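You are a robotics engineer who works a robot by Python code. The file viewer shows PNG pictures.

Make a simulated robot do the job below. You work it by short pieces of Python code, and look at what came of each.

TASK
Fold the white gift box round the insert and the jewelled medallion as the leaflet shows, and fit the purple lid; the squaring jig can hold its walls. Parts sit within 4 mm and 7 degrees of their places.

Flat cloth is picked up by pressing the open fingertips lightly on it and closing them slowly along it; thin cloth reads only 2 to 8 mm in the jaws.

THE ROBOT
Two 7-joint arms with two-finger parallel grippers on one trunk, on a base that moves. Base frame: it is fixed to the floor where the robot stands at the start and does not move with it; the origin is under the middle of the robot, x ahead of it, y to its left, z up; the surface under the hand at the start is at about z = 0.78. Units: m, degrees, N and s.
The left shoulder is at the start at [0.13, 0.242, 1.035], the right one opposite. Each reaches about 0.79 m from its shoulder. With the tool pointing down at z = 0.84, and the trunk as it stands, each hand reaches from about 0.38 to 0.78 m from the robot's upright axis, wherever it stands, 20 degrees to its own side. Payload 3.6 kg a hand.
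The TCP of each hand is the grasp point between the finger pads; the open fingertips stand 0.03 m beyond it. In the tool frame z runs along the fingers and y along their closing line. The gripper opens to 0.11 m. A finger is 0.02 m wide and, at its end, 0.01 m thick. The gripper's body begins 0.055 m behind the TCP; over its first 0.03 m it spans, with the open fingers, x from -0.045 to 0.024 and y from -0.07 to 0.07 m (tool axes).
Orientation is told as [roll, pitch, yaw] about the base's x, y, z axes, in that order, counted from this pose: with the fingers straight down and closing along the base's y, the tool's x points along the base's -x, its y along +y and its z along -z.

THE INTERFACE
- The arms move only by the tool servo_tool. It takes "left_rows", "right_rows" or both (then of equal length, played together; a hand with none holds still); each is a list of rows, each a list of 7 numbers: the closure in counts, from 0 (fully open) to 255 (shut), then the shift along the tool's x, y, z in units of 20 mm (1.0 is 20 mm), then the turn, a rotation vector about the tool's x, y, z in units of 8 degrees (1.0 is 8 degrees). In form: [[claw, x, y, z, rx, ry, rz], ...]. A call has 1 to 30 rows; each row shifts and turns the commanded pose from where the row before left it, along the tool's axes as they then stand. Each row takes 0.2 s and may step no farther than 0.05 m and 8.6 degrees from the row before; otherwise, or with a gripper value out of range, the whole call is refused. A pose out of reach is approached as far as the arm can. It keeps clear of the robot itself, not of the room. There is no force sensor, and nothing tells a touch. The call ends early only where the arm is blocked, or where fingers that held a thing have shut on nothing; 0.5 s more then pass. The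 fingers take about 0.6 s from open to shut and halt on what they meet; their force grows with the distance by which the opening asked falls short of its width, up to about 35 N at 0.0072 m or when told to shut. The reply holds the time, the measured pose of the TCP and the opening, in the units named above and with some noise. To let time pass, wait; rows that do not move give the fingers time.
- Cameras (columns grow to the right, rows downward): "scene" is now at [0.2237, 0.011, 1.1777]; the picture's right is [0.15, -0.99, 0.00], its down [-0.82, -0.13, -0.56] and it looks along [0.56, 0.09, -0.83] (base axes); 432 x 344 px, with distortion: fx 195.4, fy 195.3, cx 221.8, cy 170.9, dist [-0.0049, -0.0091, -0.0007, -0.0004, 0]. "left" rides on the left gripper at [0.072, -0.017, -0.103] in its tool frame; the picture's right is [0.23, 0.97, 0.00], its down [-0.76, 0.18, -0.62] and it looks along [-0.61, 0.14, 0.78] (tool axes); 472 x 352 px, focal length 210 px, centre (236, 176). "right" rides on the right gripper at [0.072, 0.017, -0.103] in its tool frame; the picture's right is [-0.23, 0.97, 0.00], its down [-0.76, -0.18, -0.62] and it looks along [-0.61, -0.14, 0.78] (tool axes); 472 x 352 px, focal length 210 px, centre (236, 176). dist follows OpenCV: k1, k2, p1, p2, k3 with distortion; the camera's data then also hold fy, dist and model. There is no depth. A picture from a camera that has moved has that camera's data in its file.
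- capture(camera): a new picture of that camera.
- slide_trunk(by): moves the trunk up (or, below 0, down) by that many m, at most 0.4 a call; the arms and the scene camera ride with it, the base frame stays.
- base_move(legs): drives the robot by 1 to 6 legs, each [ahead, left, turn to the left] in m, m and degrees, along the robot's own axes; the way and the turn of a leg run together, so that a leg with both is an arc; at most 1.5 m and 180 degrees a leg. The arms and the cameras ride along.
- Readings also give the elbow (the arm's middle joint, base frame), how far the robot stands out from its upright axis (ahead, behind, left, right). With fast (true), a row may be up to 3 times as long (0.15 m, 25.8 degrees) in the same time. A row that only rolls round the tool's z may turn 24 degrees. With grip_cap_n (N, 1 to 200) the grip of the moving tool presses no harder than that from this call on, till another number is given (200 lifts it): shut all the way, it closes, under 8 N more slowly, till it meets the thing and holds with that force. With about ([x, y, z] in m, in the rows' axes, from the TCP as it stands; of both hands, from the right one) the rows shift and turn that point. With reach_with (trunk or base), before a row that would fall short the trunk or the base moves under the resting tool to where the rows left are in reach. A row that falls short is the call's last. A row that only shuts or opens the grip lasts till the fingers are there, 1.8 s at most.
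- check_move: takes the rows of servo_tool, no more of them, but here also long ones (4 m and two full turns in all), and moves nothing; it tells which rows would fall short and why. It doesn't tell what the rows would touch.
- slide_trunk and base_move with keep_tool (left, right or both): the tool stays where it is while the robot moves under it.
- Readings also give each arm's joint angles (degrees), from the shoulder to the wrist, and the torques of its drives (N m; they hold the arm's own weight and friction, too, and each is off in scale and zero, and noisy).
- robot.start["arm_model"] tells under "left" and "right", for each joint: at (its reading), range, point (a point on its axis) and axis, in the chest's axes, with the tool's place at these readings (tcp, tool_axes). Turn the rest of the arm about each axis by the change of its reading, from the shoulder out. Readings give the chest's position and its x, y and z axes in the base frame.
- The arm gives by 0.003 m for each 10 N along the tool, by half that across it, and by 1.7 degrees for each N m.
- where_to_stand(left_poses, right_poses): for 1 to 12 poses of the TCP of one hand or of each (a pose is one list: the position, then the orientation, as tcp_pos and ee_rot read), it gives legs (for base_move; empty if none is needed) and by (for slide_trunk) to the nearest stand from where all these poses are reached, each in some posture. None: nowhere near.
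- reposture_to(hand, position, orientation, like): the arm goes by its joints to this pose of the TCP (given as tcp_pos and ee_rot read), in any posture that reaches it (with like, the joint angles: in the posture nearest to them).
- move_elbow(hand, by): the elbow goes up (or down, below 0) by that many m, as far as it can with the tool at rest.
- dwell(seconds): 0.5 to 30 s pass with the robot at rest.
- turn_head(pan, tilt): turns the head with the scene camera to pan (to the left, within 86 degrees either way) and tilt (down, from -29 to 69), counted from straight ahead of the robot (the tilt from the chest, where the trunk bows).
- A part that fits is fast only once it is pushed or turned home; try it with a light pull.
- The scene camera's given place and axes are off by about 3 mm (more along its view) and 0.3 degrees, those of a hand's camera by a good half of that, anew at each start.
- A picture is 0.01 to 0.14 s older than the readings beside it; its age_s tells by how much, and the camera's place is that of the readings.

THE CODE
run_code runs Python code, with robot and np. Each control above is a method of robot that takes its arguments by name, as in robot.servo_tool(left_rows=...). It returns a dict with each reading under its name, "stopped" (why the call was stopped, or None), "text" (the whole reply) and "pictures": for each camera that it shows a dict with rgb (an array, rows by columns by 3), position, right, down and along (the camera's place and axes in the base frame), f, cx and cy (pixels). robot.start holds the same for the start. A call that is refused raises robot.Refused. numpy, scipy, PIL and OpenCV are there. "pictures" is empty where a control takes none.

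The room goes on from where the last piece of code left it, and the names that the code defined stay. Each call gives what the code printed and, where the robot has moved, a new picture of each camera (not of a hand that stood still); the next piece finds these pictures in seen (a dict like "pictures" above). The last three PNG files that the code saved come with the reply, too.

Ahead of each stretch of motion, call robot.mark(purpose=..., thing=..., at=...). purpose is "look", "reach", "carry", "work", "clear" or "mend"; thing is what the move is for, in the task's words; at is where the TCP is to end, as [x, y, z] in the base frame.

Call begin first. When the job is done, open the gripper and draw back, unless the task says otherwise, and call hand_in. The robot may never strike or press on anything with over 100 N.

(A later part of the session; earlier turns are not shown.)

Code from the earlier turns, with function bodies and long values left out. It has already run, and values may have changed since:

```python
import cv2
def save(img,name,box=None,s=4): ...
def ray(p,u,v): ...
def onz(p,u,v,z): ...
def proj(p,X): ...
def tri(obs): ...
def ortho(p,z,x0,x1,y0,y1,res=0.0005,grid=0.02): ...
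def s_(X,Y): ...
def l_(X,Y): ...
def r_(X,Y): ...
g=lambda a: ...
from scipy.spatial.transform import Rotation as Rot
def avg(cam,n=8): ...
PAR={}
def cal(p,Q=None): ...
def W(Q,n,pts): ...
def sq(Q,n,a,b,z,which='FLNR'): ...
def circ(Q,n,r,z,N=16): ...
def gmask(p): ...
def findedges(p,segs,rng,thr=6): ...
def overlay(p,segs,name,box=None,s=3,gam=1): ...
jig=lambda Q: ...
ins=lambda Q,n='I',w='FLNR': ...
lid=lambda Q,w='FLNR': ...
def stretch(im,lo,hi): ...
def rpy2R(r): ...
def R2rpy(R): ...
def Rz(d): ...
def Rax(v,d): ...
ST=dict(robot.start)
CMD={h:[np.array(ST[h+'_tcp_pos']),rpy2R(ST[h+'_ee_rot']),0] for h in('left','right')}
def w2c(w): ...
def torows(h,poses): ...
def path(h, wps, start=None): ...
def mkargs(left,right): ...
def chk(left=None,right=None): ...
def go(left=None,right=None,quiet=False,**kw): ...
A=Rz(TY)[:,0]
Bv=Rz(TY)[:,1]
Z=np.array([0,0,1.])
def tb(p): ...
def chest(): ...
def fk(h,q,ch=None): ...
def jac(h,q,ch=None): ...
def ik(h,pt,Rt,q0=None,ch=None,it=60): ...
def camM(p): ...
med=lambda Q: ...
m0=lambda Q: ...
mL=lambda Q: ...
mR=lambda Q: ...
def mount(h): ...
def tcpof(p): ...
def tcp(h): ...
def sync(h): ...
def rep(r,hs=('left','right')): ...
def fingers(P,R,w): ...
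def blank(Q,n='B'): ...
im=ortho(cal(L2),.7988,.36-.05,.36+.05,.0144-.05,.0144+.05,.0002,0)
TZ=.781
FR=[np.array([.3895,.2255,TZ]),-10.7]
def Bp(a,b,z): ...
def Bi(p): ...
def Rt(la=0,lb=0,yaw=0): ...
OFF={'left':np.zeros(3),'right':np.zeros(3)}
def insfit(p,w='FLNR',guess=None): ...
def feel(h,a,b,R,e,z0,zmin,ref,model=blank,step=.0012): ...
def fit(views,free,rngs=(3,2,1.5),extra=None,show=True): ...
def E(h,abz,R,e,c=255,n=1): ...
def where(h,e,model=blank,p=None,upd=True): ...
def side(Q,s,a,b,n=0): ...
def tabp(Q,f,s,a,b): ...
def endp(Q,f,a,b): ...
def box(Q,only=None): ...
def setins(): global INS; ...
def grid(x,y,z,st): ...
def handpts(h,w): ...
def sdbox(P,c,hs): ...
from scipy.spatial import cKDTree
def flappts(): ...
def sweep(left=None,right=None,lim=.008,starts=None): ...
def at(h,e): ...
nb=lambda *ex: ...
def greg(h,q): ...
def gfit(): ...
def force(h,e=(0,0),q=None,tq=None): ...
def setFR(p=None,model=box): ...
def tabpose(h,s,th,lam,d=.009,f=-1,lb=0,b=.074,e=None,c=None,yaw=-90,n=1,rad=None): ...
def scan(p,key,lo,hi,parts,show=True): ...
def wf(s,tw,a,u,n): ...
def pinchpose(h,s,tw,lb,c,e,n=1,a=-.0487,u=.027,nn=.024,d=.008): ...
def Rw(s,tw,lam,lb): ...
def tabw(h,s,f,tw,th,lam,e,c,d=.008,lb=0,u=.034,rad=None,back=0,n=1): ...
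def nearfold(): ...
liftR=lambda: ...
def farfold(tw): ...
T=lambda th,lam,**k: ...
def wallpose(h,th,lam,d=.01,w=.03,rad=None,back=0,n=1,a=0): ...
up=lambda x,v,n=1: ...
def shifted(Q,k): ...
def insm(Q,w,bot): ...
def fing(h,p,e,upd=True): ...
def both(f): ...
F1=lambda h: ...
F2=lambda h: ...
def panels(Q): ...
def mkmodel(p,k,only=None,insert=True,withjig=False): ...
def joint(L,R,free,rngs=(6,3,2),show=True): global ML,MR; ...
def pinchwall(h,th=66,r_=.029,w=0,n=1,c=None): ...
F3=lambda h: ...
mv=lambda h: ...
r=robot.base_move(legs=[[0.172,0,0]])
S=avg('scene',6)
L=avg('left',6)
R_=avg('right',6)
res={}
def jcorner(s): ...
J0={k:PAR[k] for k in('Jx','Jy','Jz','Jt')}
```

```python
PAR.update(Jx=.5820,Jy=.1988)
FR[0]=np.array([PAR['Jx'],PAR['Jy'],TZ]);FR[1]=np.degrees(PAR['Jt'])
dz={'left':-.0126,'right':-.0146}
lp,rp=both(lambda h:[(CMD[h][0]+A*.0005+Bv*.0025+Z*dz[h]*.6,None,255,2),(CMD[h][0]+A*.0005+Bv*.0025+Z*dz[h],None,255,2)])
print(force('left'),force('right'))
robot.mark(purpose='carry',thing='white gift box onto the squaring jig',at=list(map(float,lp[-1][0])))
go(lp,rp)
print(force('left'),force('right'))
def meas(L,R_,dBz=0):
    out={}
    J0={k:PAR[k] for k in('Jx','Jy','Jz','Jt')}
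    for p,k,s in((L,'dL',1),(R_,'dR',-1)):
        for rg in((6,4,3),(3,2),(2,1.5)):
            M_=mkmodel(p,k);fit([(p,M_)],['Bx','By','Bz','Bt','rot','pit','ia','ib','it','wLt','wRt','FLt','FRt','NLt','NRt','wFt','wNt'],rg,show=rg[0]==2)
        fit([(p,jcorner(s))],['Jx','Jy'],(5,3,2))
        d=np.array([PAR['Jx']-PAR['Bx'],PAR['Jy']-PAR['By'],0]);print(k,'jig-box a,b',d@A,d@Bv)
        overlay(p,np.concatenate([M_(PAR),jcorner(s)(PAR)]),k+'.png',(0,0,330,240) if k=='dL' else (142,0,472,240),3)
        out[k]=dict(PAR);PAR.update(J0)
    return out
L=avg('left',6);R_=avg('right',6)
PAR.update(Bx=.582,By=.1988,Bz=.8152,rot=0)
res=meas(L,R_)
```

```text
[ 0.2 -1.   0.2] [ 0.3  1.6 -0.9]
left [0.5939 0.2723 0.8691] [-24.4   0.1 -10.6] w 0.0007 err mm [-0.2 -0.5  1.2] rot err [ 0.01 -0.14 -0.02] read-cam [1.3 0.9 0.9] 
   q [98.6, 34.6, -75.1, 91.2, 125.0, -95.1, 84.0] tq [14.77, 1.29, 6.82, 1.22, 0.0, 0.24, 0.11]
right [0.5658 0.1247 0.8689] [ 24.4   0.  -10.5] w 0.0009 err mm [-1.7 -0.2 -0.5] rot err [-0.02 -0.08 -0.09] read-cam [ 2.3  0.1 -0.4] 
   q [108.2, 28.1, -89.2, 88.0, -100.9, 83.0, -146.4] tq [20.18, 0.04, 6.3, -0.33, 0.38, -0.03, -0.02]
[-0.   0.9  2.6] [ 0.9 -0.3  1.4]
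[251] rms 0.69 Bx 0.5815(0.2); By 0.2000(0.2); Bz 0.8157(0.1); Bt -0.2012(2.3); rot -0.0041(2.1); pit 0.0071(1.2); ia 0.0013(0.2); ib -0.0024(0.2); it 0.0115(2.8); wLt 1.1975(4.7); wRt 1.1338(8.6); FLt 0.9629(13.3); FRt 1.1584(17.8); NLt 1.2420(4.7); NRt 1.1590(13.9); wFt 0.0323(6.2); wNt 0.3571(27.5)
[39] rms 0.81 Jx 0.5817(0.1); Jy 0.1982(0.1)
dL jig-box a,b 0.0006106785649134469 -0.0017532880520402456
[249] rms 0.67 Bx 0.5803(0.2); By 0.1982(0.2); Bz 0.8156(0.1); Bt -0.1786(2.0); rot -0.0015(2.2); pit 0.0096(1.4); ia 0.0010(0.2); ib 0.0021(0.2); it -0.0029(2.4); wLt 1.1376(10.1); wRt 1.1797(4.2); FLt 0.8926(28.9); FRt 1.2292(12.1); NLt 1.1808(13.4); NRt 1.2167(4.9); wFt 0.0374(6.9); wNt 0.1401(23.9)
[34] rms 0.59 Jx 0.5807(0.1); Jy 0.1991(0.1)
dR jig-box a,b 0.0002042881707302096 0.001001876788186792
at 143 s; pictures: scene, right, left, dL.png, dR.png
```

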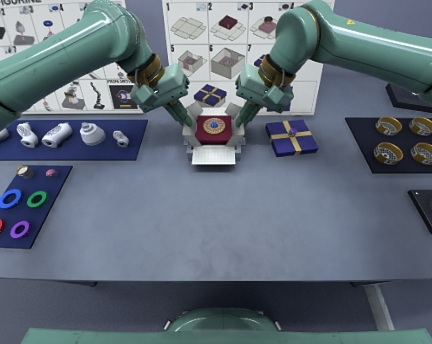

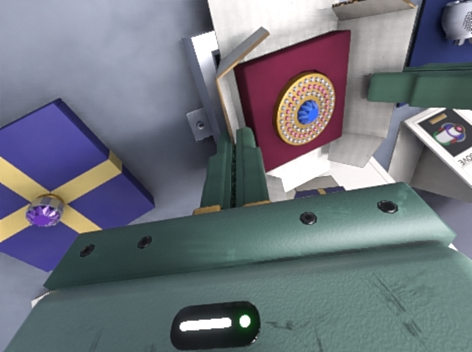

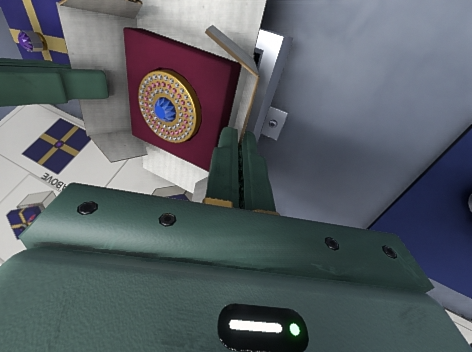

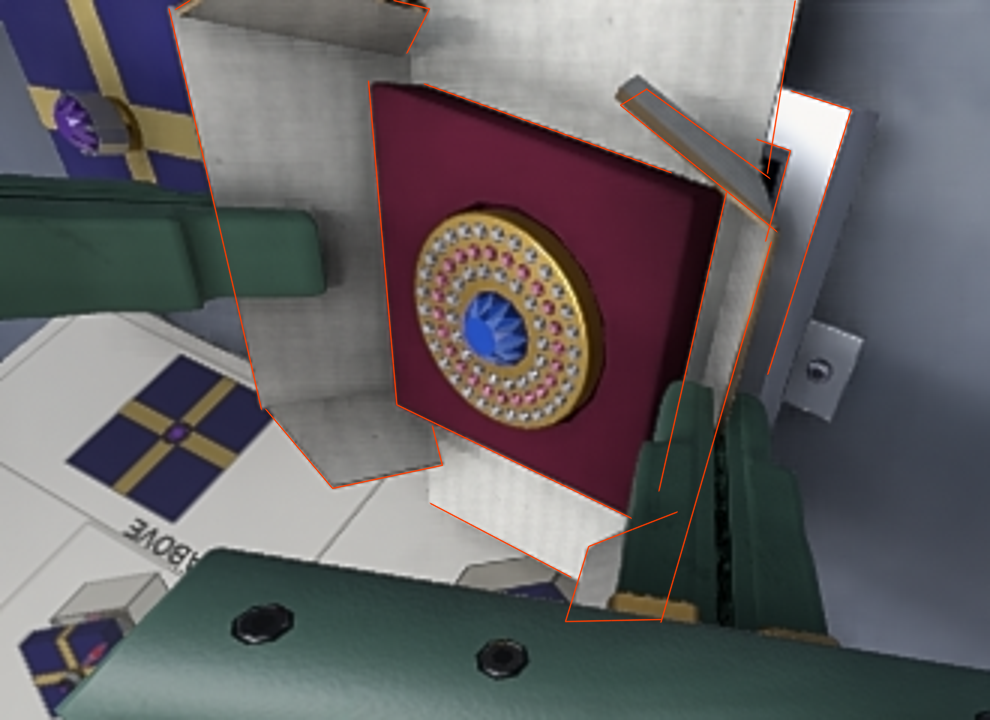

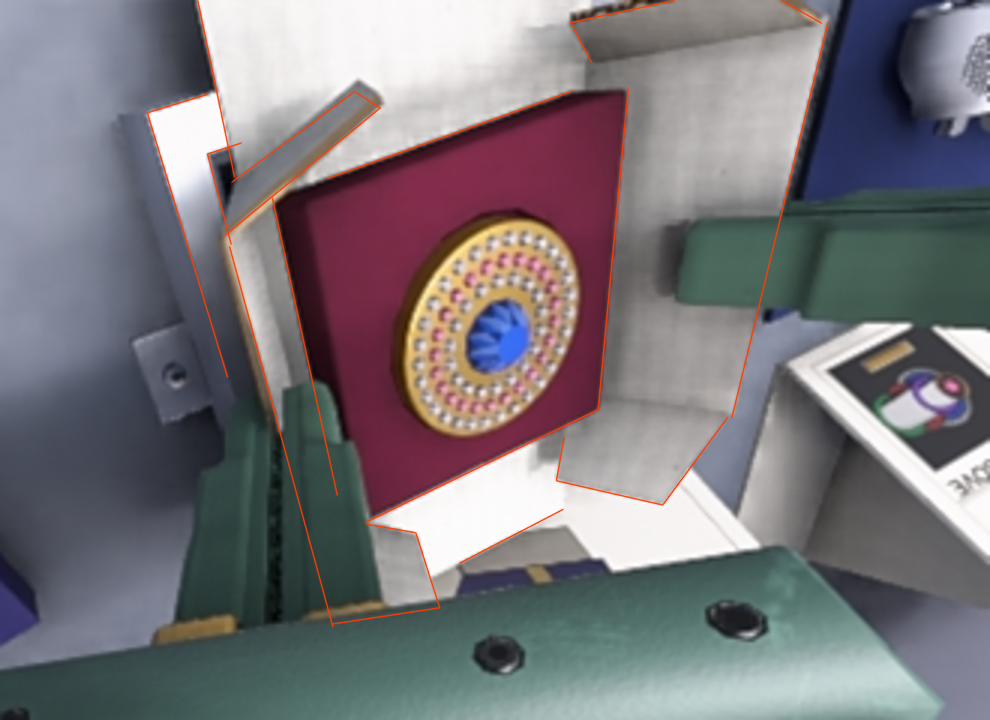

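```python
PAR.update({k:(res['dL'][k]+res['dR'][k])/2 for k in res['dL']})
JL=np.array([res['dL']['Jx'],res['dL']['Jy'],TZ]);JR=np.array([res['dR']['Jx'],res['dR']['Jy'],TZ])
FR[0]=np.array([PAR['Jx'],PAR['Jy'],TZ])
for h,p,J in(('left',L,JL),('right',R_,JR)):
    OFF[h]=Bi(J)+Rz(FR[1]).T@(CMD[h][0]-tcpof(p)[0]);print(h,OFF[h],Bi(CMD[h][0]+CMD[h][1]@[0,0,.029]))
def boxpts(Q):
    T0,P=panels(Q);o={}
    for n,(T,poly,_) in P.items():
        q=np.array(poly);u,v=np.meshgrid(np.linspace(0,1,20),np.linspace(0,1,34));u=u.reshape(-1,1);v=v.reshape(-1,1)
        x=(q[0]*(1-u)+q[1]*u)*(1-v)+(q[3]*(1-u)+q[2]*u)*v;o[n]=cKDTree(np.c_[x,np.full(len(x),-.0008)]@T[0].T+T[1])
    return o
def sweep2(left=None,right=None,Q=None,lim=.008):
    Q=Q or PAR;d,_=mkargs(left,right);n=len(list(d.values())[0]);FP=boxpts(Q)
    cur={h:CMD[h] for h in('left','right')};wd={h:ST[h+'_width'] for h in cur};zb=Q['Bz']-TZ
    for i in range(n):
        m={}
        for t in(.25,.5,.75,1):
            PP={}
            for h in cur:
                a=cur[h];b=d[h][i] if h in d else a
                if h in d:wd[h]+=np.clip(.11*(1-b[2]/255)-wd[h],-.006,.009)
                R=a[1]@Rot.from_rotvec(Rot.from_matrix(a[1].T@b[1]).as_rotvec()*t).as_matrix();Pw=handpts(h,wd[h])@R.T+a[0]+(b[0]-a[0])*t;P=(Pw-FR[0])@Rz(FR[1]);PP[h]=P
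                if h not in d:continue
                Pd=(Pw-[Q['Dx'],Q['Dy'],TZ])@Rz(np.degrees(Q['Dt']))
                v={'insert':min(sdbox(P,[0,0,zb+.009],[.0445,.0445,.009]).min(),sdbox(P,[0,0,zb+.018],[.027,.027,.004]).min(),sdbox(P,[0,0,zb+.024],[.008,.008,.006]).min()),
                   'jig':np.maximum(sdbox(P,[0,0,.016],[.066,.066,.0165]),.0515-np.abs(P[:,:2]).max(1)).min(),
                   'leaflet':(-(P[:,0]-.105)*.8+P[:,2]*.6).min(),
                   'lid':min(sdbox(Pd,[0,0,.009],[.054,.054,.0095]).min(),sdbox(Pd,[0,0,.026],[.01,.01,.009]).min())}
                for k,tr_ in FP.items():v[k]=tr_.query(Pw,distance_upper_bound=.02)[0].min()
                for k,x in v.items():m[h[0]+'-'+k]=min(x,m.get(h[0]+'-'+k,9))
            m['hands']=min(m.get('hands',9),cKDTree(PP['left']).query(PP['right'],distance_upper_bound=.05)[0].min()-.01)
        for h in d:cur[h]=d[h][i]
        o={k:round(float(x)*1000,1) for k,x in m.items() if x<lim}
        if o:print('row',i+1,o)
    print('swept',n)
rel=lambda h:[(CMD[h][0]-Z*.0006,None,w2c(.012))]+[(CMD[h][0]-Z*.0006-CMD[h][1][:,2]*d,None,w2c(w)) for w,d in((.012,0),(.02,0),(.028,.002),(.036,.008))]+[(CMD[h][0]-CMD[h][1][:,2]*.026+Z*.004,None,w2c(.04))]
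LID=Bi([PAR['Dx'],PAR['Dy'],TZ])+[0,.002,0];ly=np.degrees(PAR['Dt'])-FR[1];print(LID,ly)
lp=path('left',rel('left')+[E('left',(0,.055,.108),Rt(0,18,-20),(0,0),w2c(.05),3),E('left',(0,.012,.106),Rt(0,4,-72),(0,0),w2c(.06),7),E('left',(0,0,.09),Rt(0,0,-90),(0,0),w2c(.06),3)])
rp=path('right',rel('right')+[E('right',(0,-.115,.104),Rt(0,-17,2),(0,0),w2c(.04),2),E('right',LID+[0,0,.075],Rt(0,0,ly),(0,0),w2c(.04),6)])
print(R2rpy(Rt(0,24,0)),R2rpy(CMD['left'][1]))
sweep2(lp,rp,dict(PAR,wLt=.9,wRt=.9,wNt=0,wFt=0));chk(lp,rp)
```

```text
left [ 0.0007  0.0001 -0.0012] [-0.0012  0.0632  0.0606]
right [0.001  0.0009 0.0005] [ 0.0003 -0.063   0.062 ]
[ 0.0087 -0.2044  0.    ] 8.369822172697456
[-24.       0.     -10.8074] [-24.4744   0.242  -10.603 ]
row 1 {'l-wL': 0.1, 'r-wR': 0.3}
row 2 {'l-wL': 0.5, 'r-wR': 0.4}
row 3 {'l-wL': 0.5, 'r-wR': 0.5}
row 4 {'l-wL': 2.3, 'r-wR': 2.5}
row 5 {'l-wL': 6.3, 'r-wR': 6.4}
row 6 {'l-wL': 7.3, 'r-wR': 7.5}
swept 19
every row is in reach
at 143 s; pictures: scene
```

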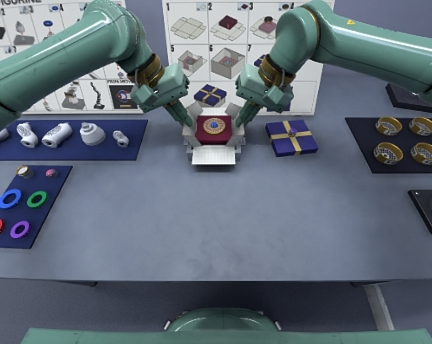

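```python
robot.mark(purpose='clear',thing='side walls of the white gift box',at=list(map(float,lp[5][0])))
go(lp[:6],rp[:6],grip_cap_n=200)
L=avg('left',6);R_=avg('right',6)
save(avg('scene',6)['rgb'],'s.png',(170,85,260,175),9)
```

```text
left [0.5941 0.2829 0.8958] [-24.5   0.3 -10.6] w 0.04 err mm [-2.1 -0.5  0.1] rot err [-0.01  0.1  -0.03] read-cam [1.5 0.3 0.3] 
   q [101.7, 35.9, -74.8, 91.4, 129.3, -98.0, 85.1] tq [16.53, 0.19, 7.7, 0.24, 0.25, 0.17, 0.02]
right [0.5634 0.1129 0.8998] [ 24.4   0.3 -10.4] w 0.0397 err mm [-2.3 -1.5  2.8] rot err [ 0.01  0.19 -0.08] read-cam [ 2.1  0.6 -2.4] 
   q [111.2, 29.7, -88.4, 88.4, -99.3, 86.4, -148.3] tq [21.99, -0.24, 6.7, -0.93, 0.3, -0.03, -0.04]
at 145 s; pictures: scene, right, left, s.png
```

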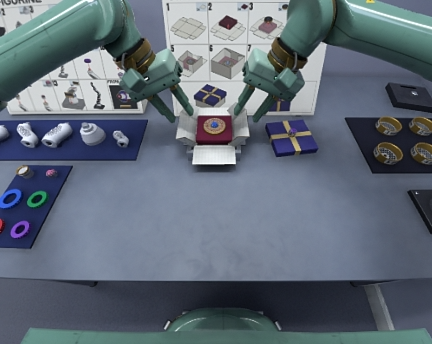

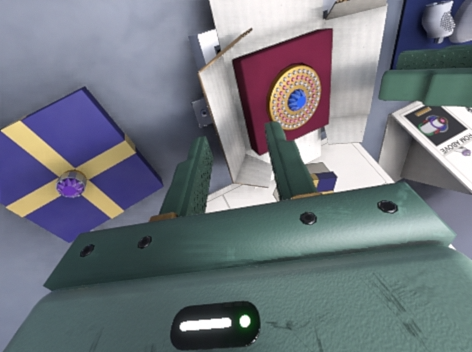

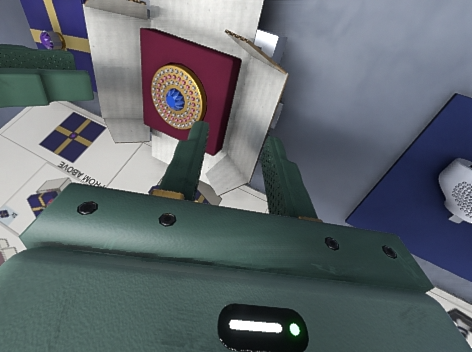

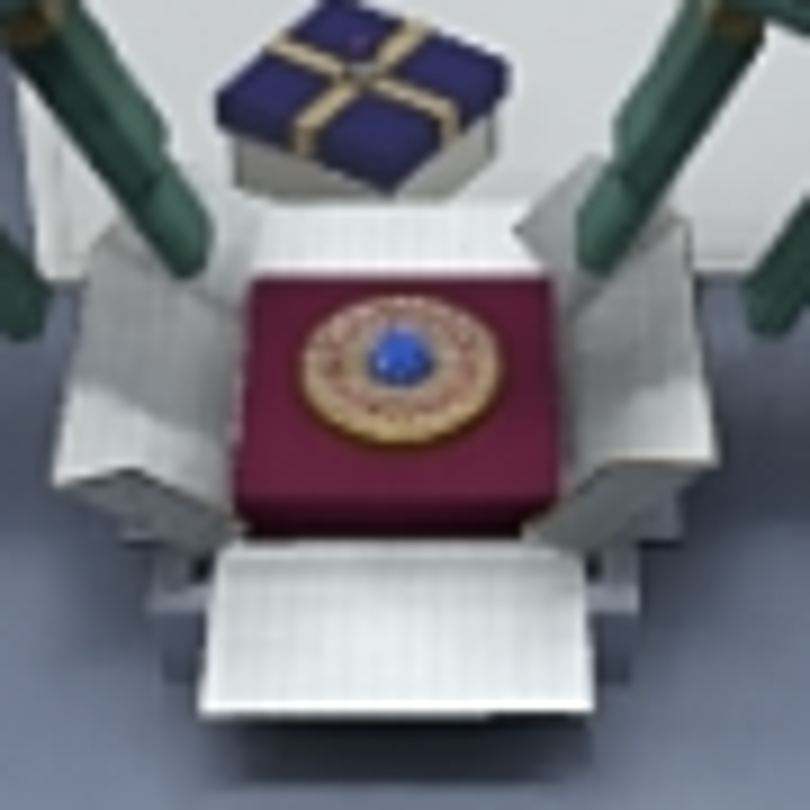

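```python
robot.mark(purpose='reach',thing='insert in the white gift box (left), purple lid (right)',at=list(map(float,lp[-1][0])))
go(lp[6:],rp[6:])
L0,R0=L,R_
L=avg('left',6);R_=avg('right',6);S=avg('scene',6)
PAR.update(wLt=.72,wRt=.85,wNt=0,wFt=0,Bx=.582,By=.1988,Bz=.8152,rot=0,pit=0,ia=0,ib=0)
overlay(L,np.concatenate([mkmodel(L,'dL')(PAR),jig(PAR)]),'l.png',(60,0,400,240),3)
overlay(R_,lid(PAR),'r.png',(80,0,420,240),3)
```

```text
left [0.5824 0.2001 0.8986] [   0.1    0.1 -100.9] w 0.0601 err mm [0.5 1.5 0.1] rot err [ 0.05 -0.08 -0.1 ] read-cam [ 0.1 -2.2  1.2] 
   q [104.2, 9.5, -73.5, 75.6, 130.3, -131.7, 22.7] tq [17.81, 0.18, 6.99, 0.78, -0.21, 0.02, 0.11]
right [ 0.5501 -0.0045  0.8868] [ 0.4  0.1 -2.8] w 0.0397 err mm [-2.5 -1.5  0.8] rot err [ 0.38  0.12 -0.38] read-cam [ 1.   1.1 -1.1] 
   q [123.0, 33.4, -104.7, 88.0, -108.5, 101.3, -167.1] tq [21.28, -0.58, 6.2, -2.21, 0.04, 0.03, -0.1]
at 148 s; pictures: scene, right, left, l.png, r.png
```

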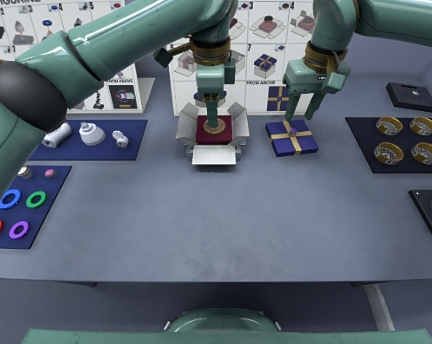

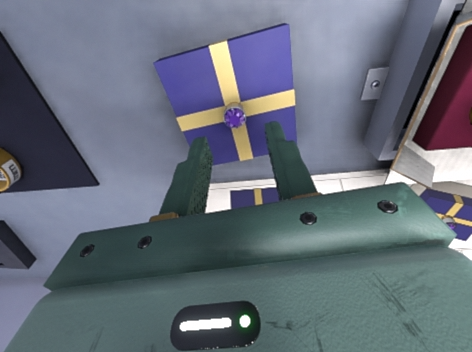

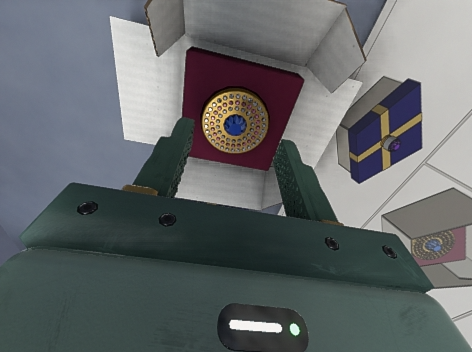

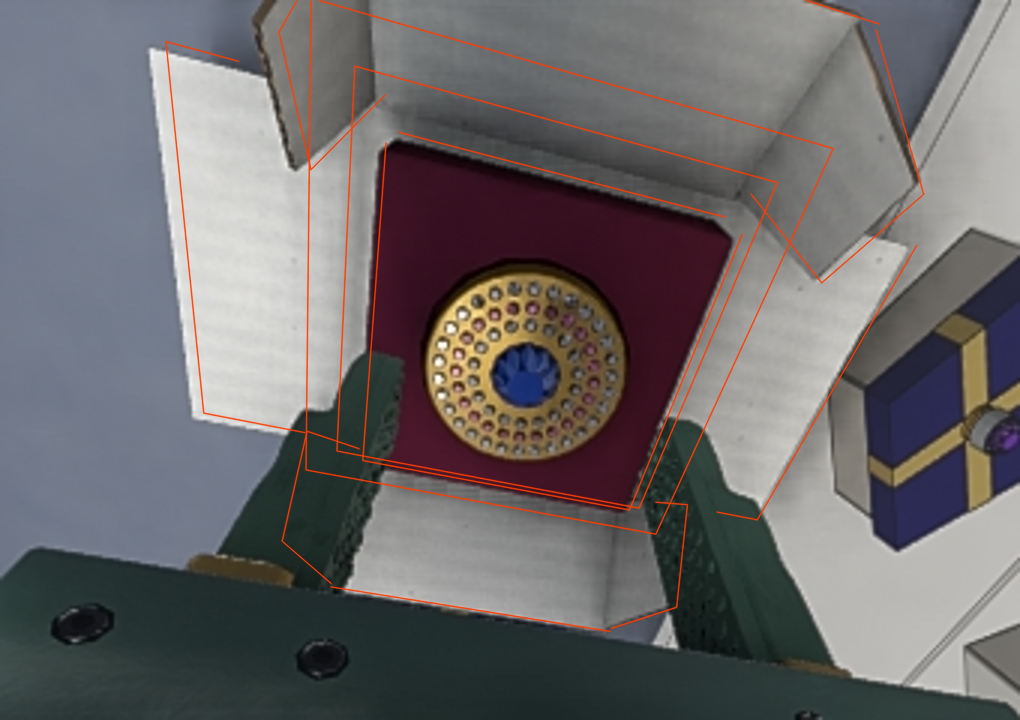

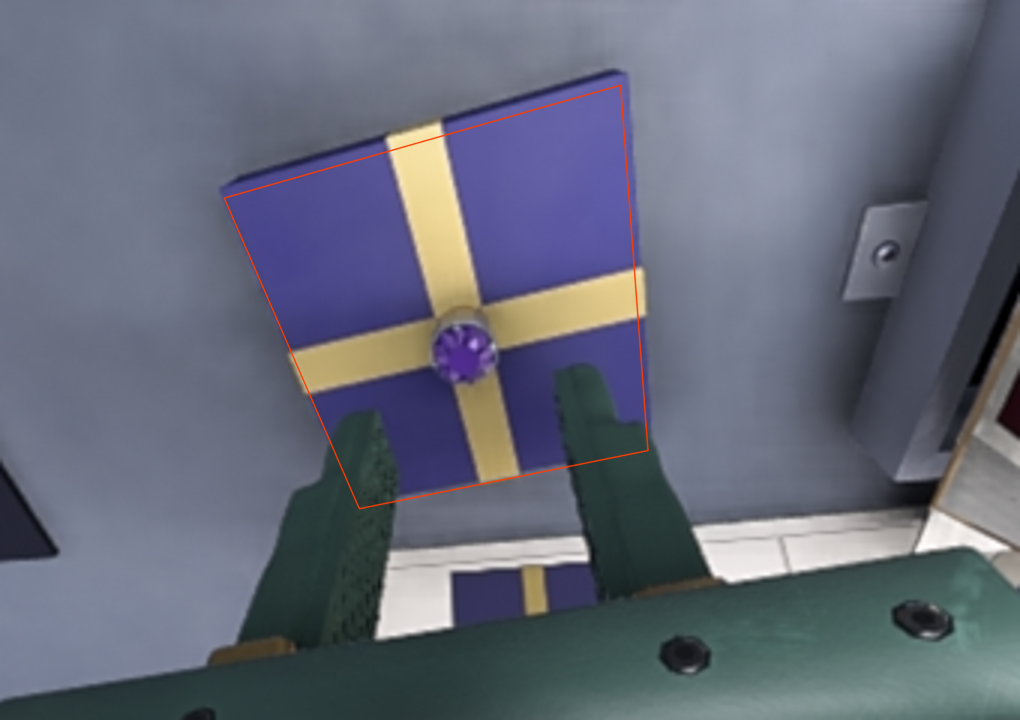

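```python
PAR.update(Bx=.579,By=.198)
FREE=['Bx','By','Bz','Bt','ia','ib','it','wLt','wRt','FLt','FRt','NLt','NRt']
for rg in((8,5,3),(4,2),(2,1.5)):
    M_=mkmodel(L,'dL');fit([(L,M_)],FREE,rg,show=rg[0]==2)
overlay(L,M_(PAR),'l.png',(60,0,400,240),3)
QL=dict(PAR)
fing('left',L,(0,0),False)
# box against jig in the pictures just after release
PAR.update(Bx=.581,By=.1985)
J0={k:PAR[k] for k in('Jx','Jy','Jz','Jt')}
jc2=lambda s:(lambda Q:W(Q,'J',[[[-Q['Jo'],s*Q['Jo'],Q['Jz']],[-.05,s*Q['Jo'],Q['Jz']]],[[-Q['Jo'],s*Q['Jo'],Q['Jz']],[-Q['Jo'],s*.052,Q['Jz']]]]))
for p,k,s in((L0,'dL',1),(R0,'dR',-1)):
    for rg in((6,4,3),(3,2),(2,1.5)):
        M_=mkmodel(p,k);fit([(p,M_)],FREE,rg,show=rg[0]==2)
    fit([(p,jc2(s))],['Jx','Jy'],(4,3,2))
    d=np.array([PAR['Jx']-PAR['Bx'],PAR['Jy']-PAR['By'],0]);print(k,'jig-box a,b',d@A,d@Bv)
    overlay(p,np.concatenate([M_(PAR),jc2(s)(PAR)]),k+'.png',(0,0,330,240) if k=='dL' else (142,0,472,240),3)
    PAR.update(J0)
PAR.update(QL)
```

```text
[252] rms 0.79 Bx 0.5785(0.1); By 0.1978(0.1); Bz 0.8165(0.1); Bt -0.1861(0.9); ia 0.0018(0.1); ib 0.0004(0.1); it 0.0023(1.7); wLt 0.7104(3.8); wRt 0.7977(18.7); FLt 0.8550(7.6); FRt 1.4515(11.0); NLt 1.2052(3.4); NRt 1.1878(200.0)
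left finger at [0.0035 0.003  0.0551] commanded [-0.    0.    0.09]
[256] rms 0.66 Bx 0.5814(0.1); By 0.1974(0.1); Bz 0.8149(0.1); Bt -0.1859(1.3); ia 0.0005(0.1); ib -0.0008(0.1); it -0.0002(2.0); wLt 0.6825(3.2); wRt 0.8733(8.0); FLt 0.9531(13.1); FRt 1.1774(14.7); NLt 1.1723(5.3); NRt 0.9983(163.0)
[13] rms 0.51 Jx 0.5815(0.1); Jy 0.1987(0.1)
dL jig-box a,b -5.0730827853876e-05 0.0012591967587814857
[269] rms 0.67 Bx 0.5803(0.1); By 0.1986(0.1); Bz 0.8173(0.1); Bt -0.1806(1.3); ia 0.0012(0.1); ib 0.0011(0.1); it -0.0016(2.0); wLt 0.6796(7.1); wRt 0.8912(2.6); FLt 0.8451(32.6); FRt 1.1436(13.9); NLt 1.1260(22.8); NRt 1.1269(4.6)
[13] rms 0.3 Jx 0.5807(0.1); Jy 0.1996(0.1)
dR jig-box a,b 0.00024503604219127686 0.0011095465881738066
at 148 s; pictures: l.png, dL.png, dR.png
```

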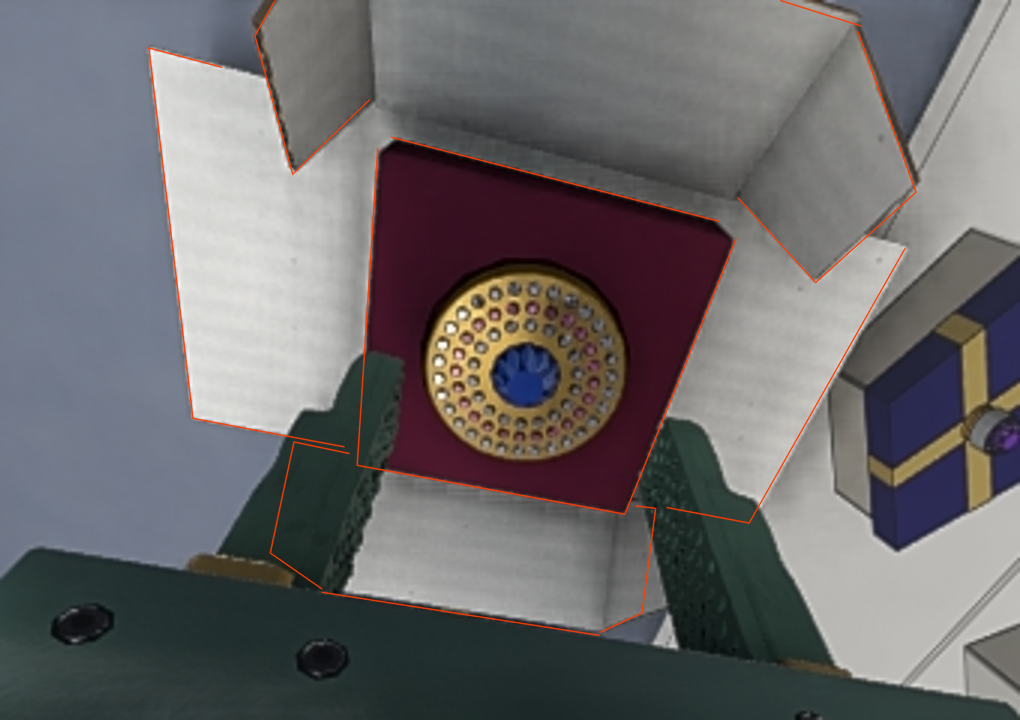

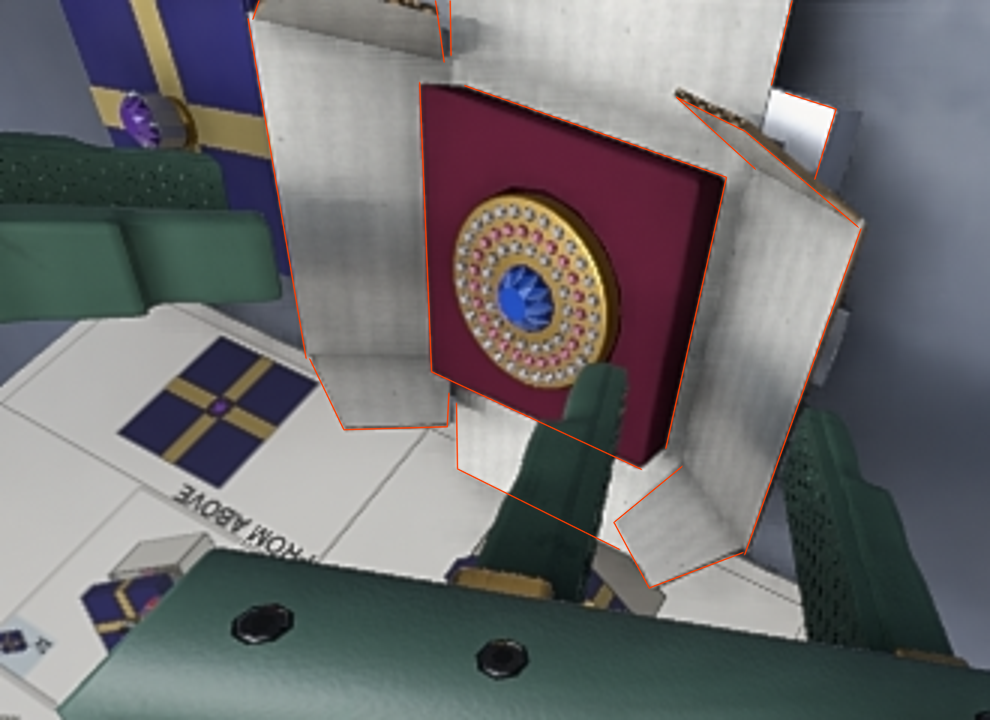

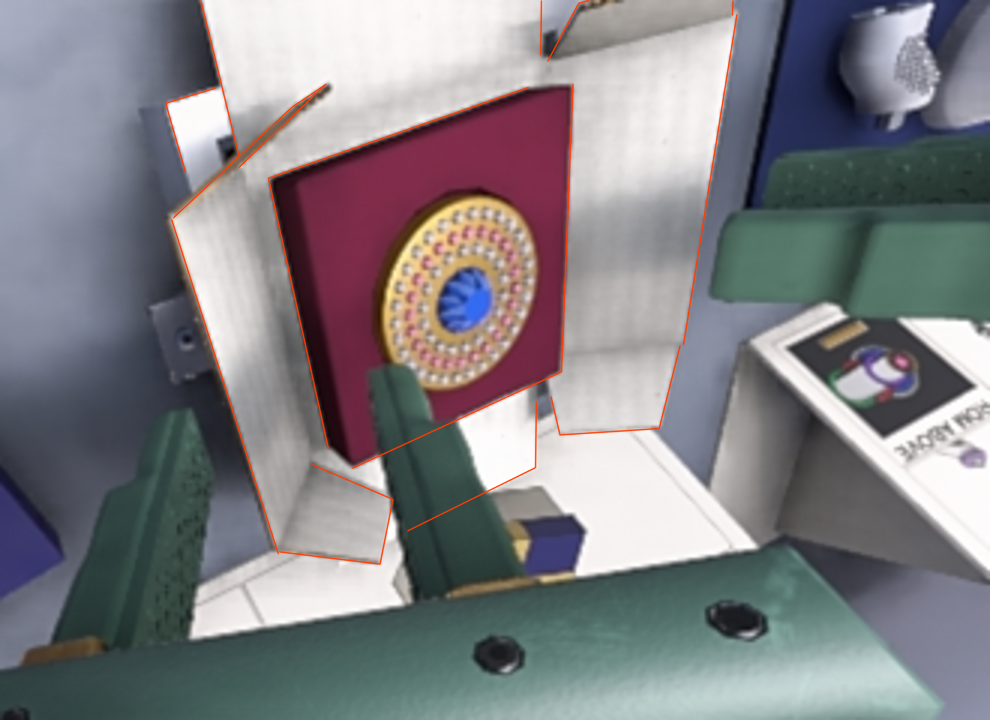

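```python
P0=CMD['left'][0]-A*.002-Bv*.003-Z*.0333   # TCP at the touch
F0=force('left');print(F0)
robot.mark(purpose='work',thing='press the white gift box into the squaring jig to fold the end walls',at=list(map(float,P0-Z*.033)))
go(path('left',[(P0+Z*.012,None,None,2),(P0+Z*.002,None,None,1),(P0-Z*.007+Bv*.001,None,None,3)]))
print(force('left'))
L=avg('left',6);S=avg('scene',6);R1=avg('right',4)
save(L['rgb'],'l.png',(60,0,400,240),3);save(S['rgb'],'s.png',(170,85,260,175),9);save(R1['rgb'],'r.png',(332,0,472,220),4)
```

```text
[-0.8  0.6 -0.1]
left [0.5793 0.1976 0.8636] [   0.1    0.1 -100.9] w 0.0599 err mm [-0.3  0.5  5.3] rot err [ 0.03 -0.09 -0.07] read-cam [ 1.3 -0.7  1.3] 
   q [99.6, 9.7, -73.4, 76.8, 124.2, -128.5, 20.8] tq [13.03, -0.13, 4.63, 0.38, -0.11, -0.19, 0.08]
[ 0.2 -0.7  8.1]
at 150 s; pictures: scene, left, l.png, s.png, r.png
```

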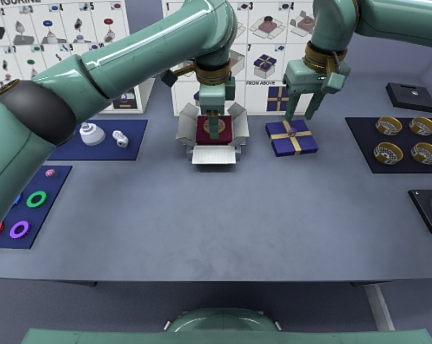

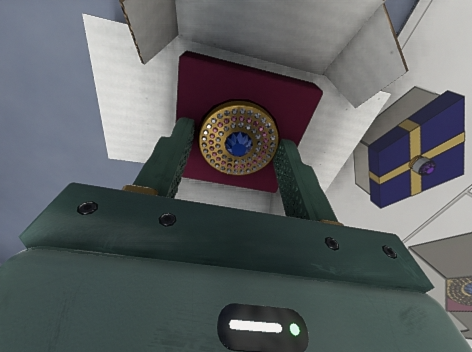

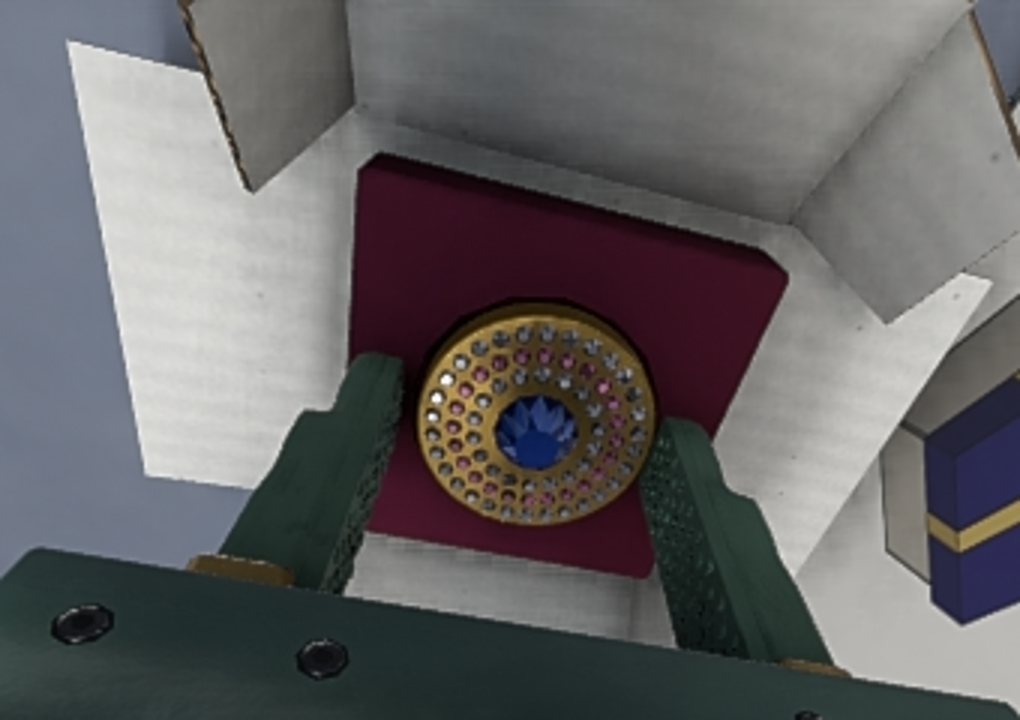

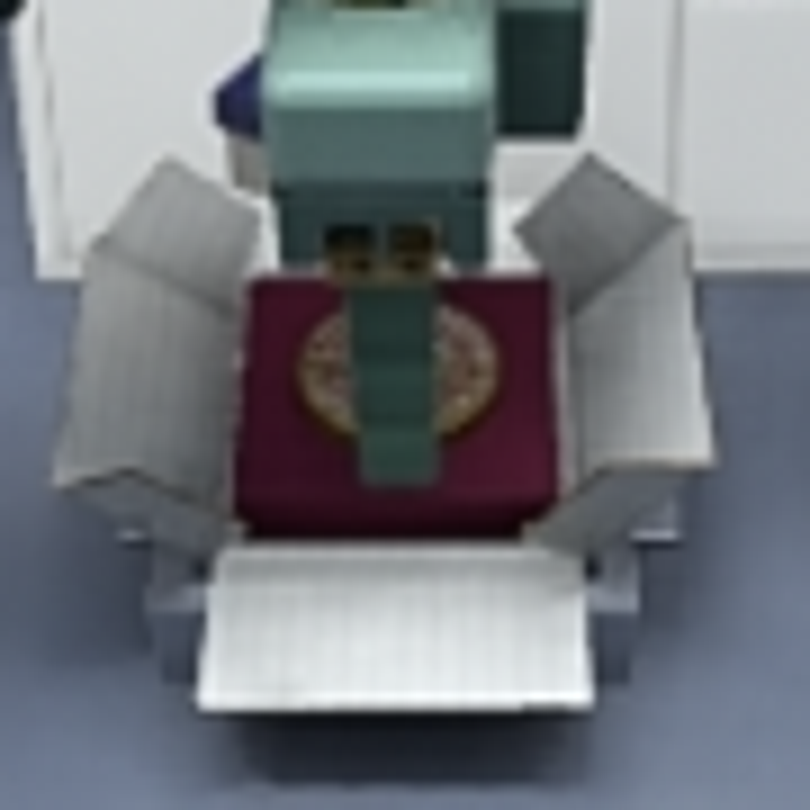

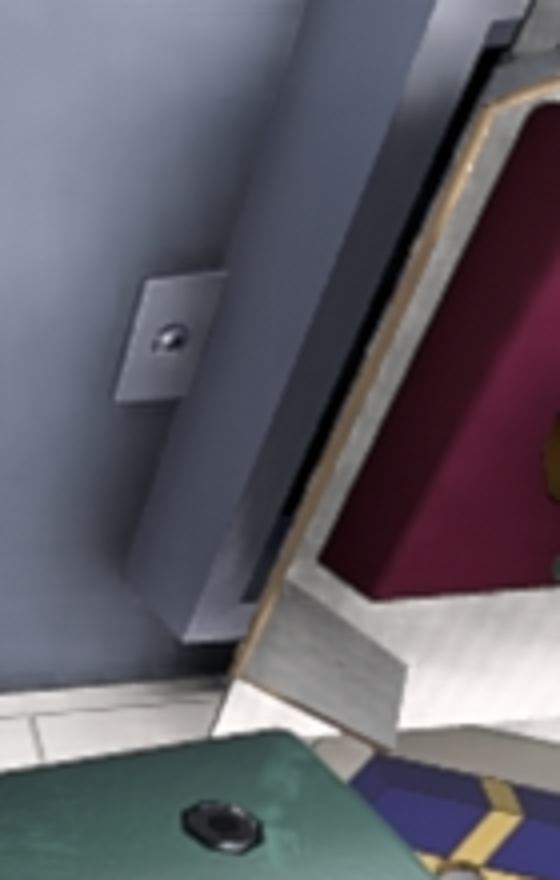

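```python
def look3():
    global L,S,R1
    L=avg('left',6);S=avg('scene',6);R1=avg('right',4)
    print('F',force('left'),'tcp',Bi(tcpof(L)[0]).round(4),'cmd',Bi(CMD['left'][0]).round(4))
    save(L['rgb'],'l.png',(60,0,420,240),3);save(S['rgb'],'s.png',(170,85,260,175),9);save(R1['rgb'],'r.png',(332,0,472,220),4)
print(Bi(tcpof(L)[0]).round(4))
go(path('left',[(P0-Z*.013+Bv*.0012,None,None,3)]))
look3()
```

```text
[-0.0016 -0.0014  0.0826]
STOPPED time: 150.7
left_tcp_pos: [0.5811, 0.197, 0.8642]
left_ee_rot: [-0.4, -0.1, -100.7]
left_width: 0.0602
left_joint angles: [99.7, 9.6, -73.5, 76.4, 124.7, -128.6, 20.7]
left_joint torques: [13.93, -0.05, 5.09, 0.47, -0.28, -0.1, 0.05]
left_elbow: [0.4821, 0.4655, 1.0013]
right_tcp_pos: [0.5515, -0.0041, 0.8863]
right_ee_rot: [0.3, -0.1, -2.8]
right_width: 0.0397
right_joint angles: [122.9, 33.4, -104.7, 88.0, -108.5, 101.2, -167.1]
right_joint torques: [21.62, -0.38, 6.14, -2.01, 0.03, 0.05, -0.07]
right_elbow: [0.314, -0.1747, 1.0991]
left joints allow a turn about the tool's z of: [210.0, -190.0]
trunk travel left (down, up): [-0.153, 0.61]
robot x, y, heading: [-0.0042, 0.2879, -11.0]
stands out: [0.649, 0.313, 0.337, 0.463]
chest position: [0.1083, 0.2634, 1.0401]
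chest axes: [[0.9341, -0.1801, -0.3083], [0.1894, 0.9819, 0.0002], [0.3027, -0.0586, 0.9513]]
head pan, tilt: [0.1, 56.0]
stopped in row 3 (left hand): the arm was blocked; the commanded pose is now the measured one
left [0.5801 0.198  0.8632] [  -0.4    0.1 -100.6] w 0.0602 err mm [ 0.5  0.8 10.9] rot err [0.16 0.41 0.19] read-cam [ 1. -1.  1.] 
   q [99.7, 9.6, -73.5, 76.4, 124.7, -128.6, 20.7] tq [13.93, -0.05, 5.09, 0.47, -0.28, -0.1, 0.05]
F [-1.   0.2  7. ] tcp [-0.001  -0.0008  0.0822] cmd [-0.0013 -0.0017  0.0712]
at 151 s; pictures: scene, l.png, s.png, r.png
```

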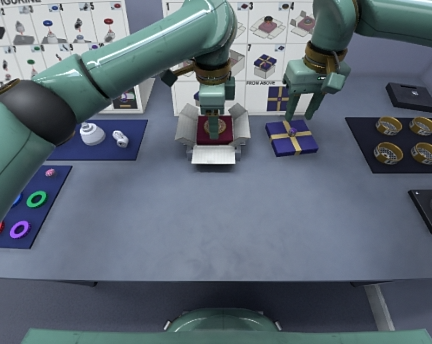

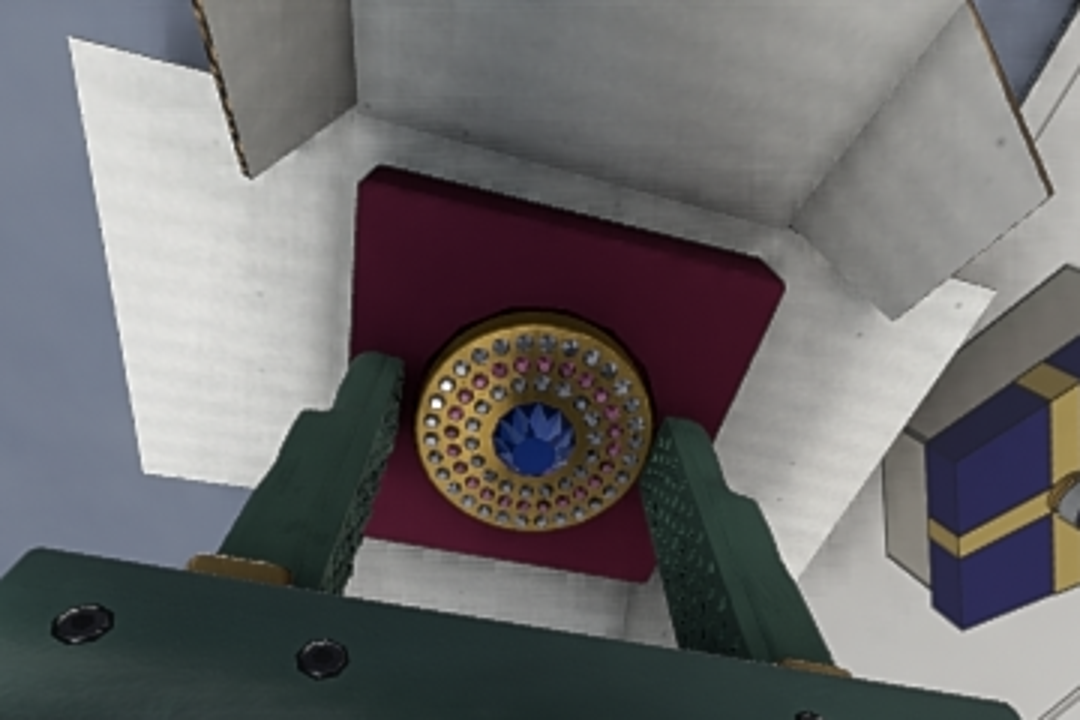

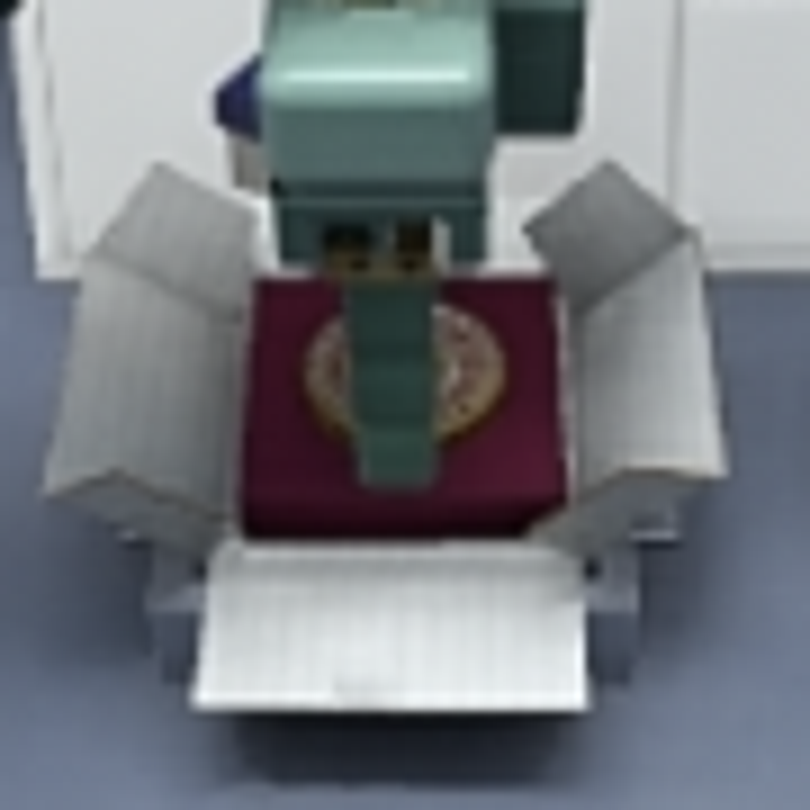

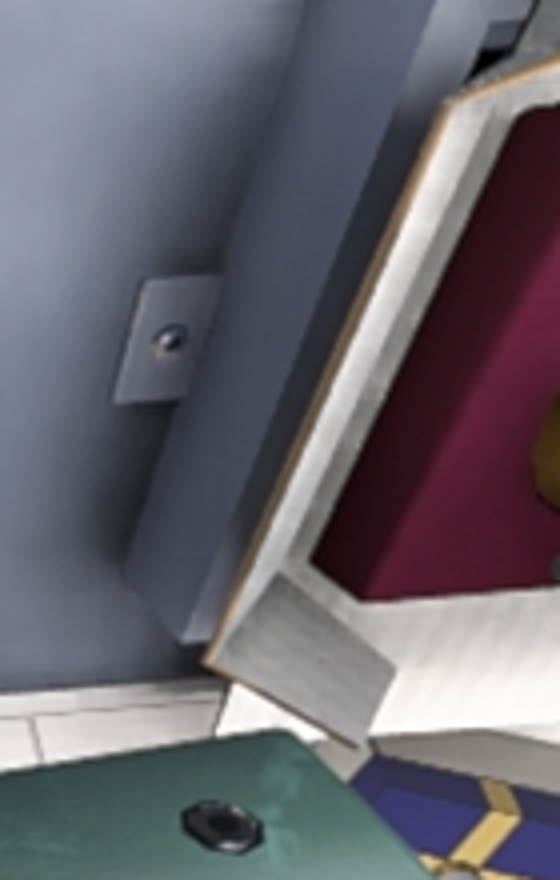

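```python
print([force('left',q=r['left_joint angles'],tq=r['left_joint torques']) for r in [robot.capture(camera='left') for i in range(4)]])
PAR.update(wLt=.62,wRt=.78,FRt=1.17,NRt=1.15,ib=-.002,Bz=.816)
for rg in((8,5,3),(4,2),(2,1.5)):
    M_=mkmodel(L,'dL');fit([(L,M_)],['Bx','By','Bz','Bt','ia','ib','it','wLt','FLt','NLt','wNt','wFt'],rg,show=rg[0]==2)
overlay(L,M_(PAR),'l.png',(60,0,420,240),3)
fing('left',L,(0,0),False)
im=L['rgb'].mean(2);im=np.clip((im-cv2.GaussianBlur(im,(0,0),6))*8+128,0,255);save(im,'l2.png',(60,0,420,240),3)
overlay(R1,jig(PAR),'r.png',(352,0,472,200),5,.6)
```

```text
Traceback (most recent call last):
  File "code107", line 2, in <module>
    print([force('left',q=r['left_joint angles'],tq=r['left_joint torques']) for r in [robot.capture(camera='left') for i in range(4)]])
                          ~^^^^^^^^^^^^^^^^^^^^^
KeyError: 'left_joint angles'
at 151 s; pictures: none, as the robot has not moved
```

```python
PAR.update(wLt=.62,wRt=.78,FRt=1.17,NRt=1.15,ib=-.002,Bz=.816)
for rg in((8,5,3),(4,2),(2,1.5)):
    M_=mkmodel(L,'dL');fit([(L,M_)],['Bx','By','Bz','Bt','ia','ib','it','wLt','FLt','NLt','wNt','wFt'],rg,show=rg[0]==2)
overlay(L,M_(PAR),'l.png',(60,0,420,240),3)
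fing('left',L,(0,0),False)
L=avg('left',16)
im=L['rgb'].mean(2);im=np.clip((im-cv2.GaussianBlur(im,(0,0),6))*8+128,0,255);save(im,'l2.png',(60,0,420,240),3)
overlay(R1,jig(PAR),'r.png',(352,0,472,200),5,.6)
```

```text
[283] rms 0.55 Bx 0.5778(0.1); By 0.1972(0.1); Bz 0.8144(0.1); Bt -0.1942(0.6); ia 0.0026(0.1); ib -0.0013(0.1); it 0.0188(1.4); wLt 0.6054(2.8); FLt 0.8499(6.1); NLt 1.2376(4.5); wNt 0.0805(4.5); wFt 0.1045(2.7)
left finger at [0.0019 0.0012 0.0217] commanded [-0.002  -0.0018  0.0437]
at 151 s; pictures: l.png, l2.png, r.png
```

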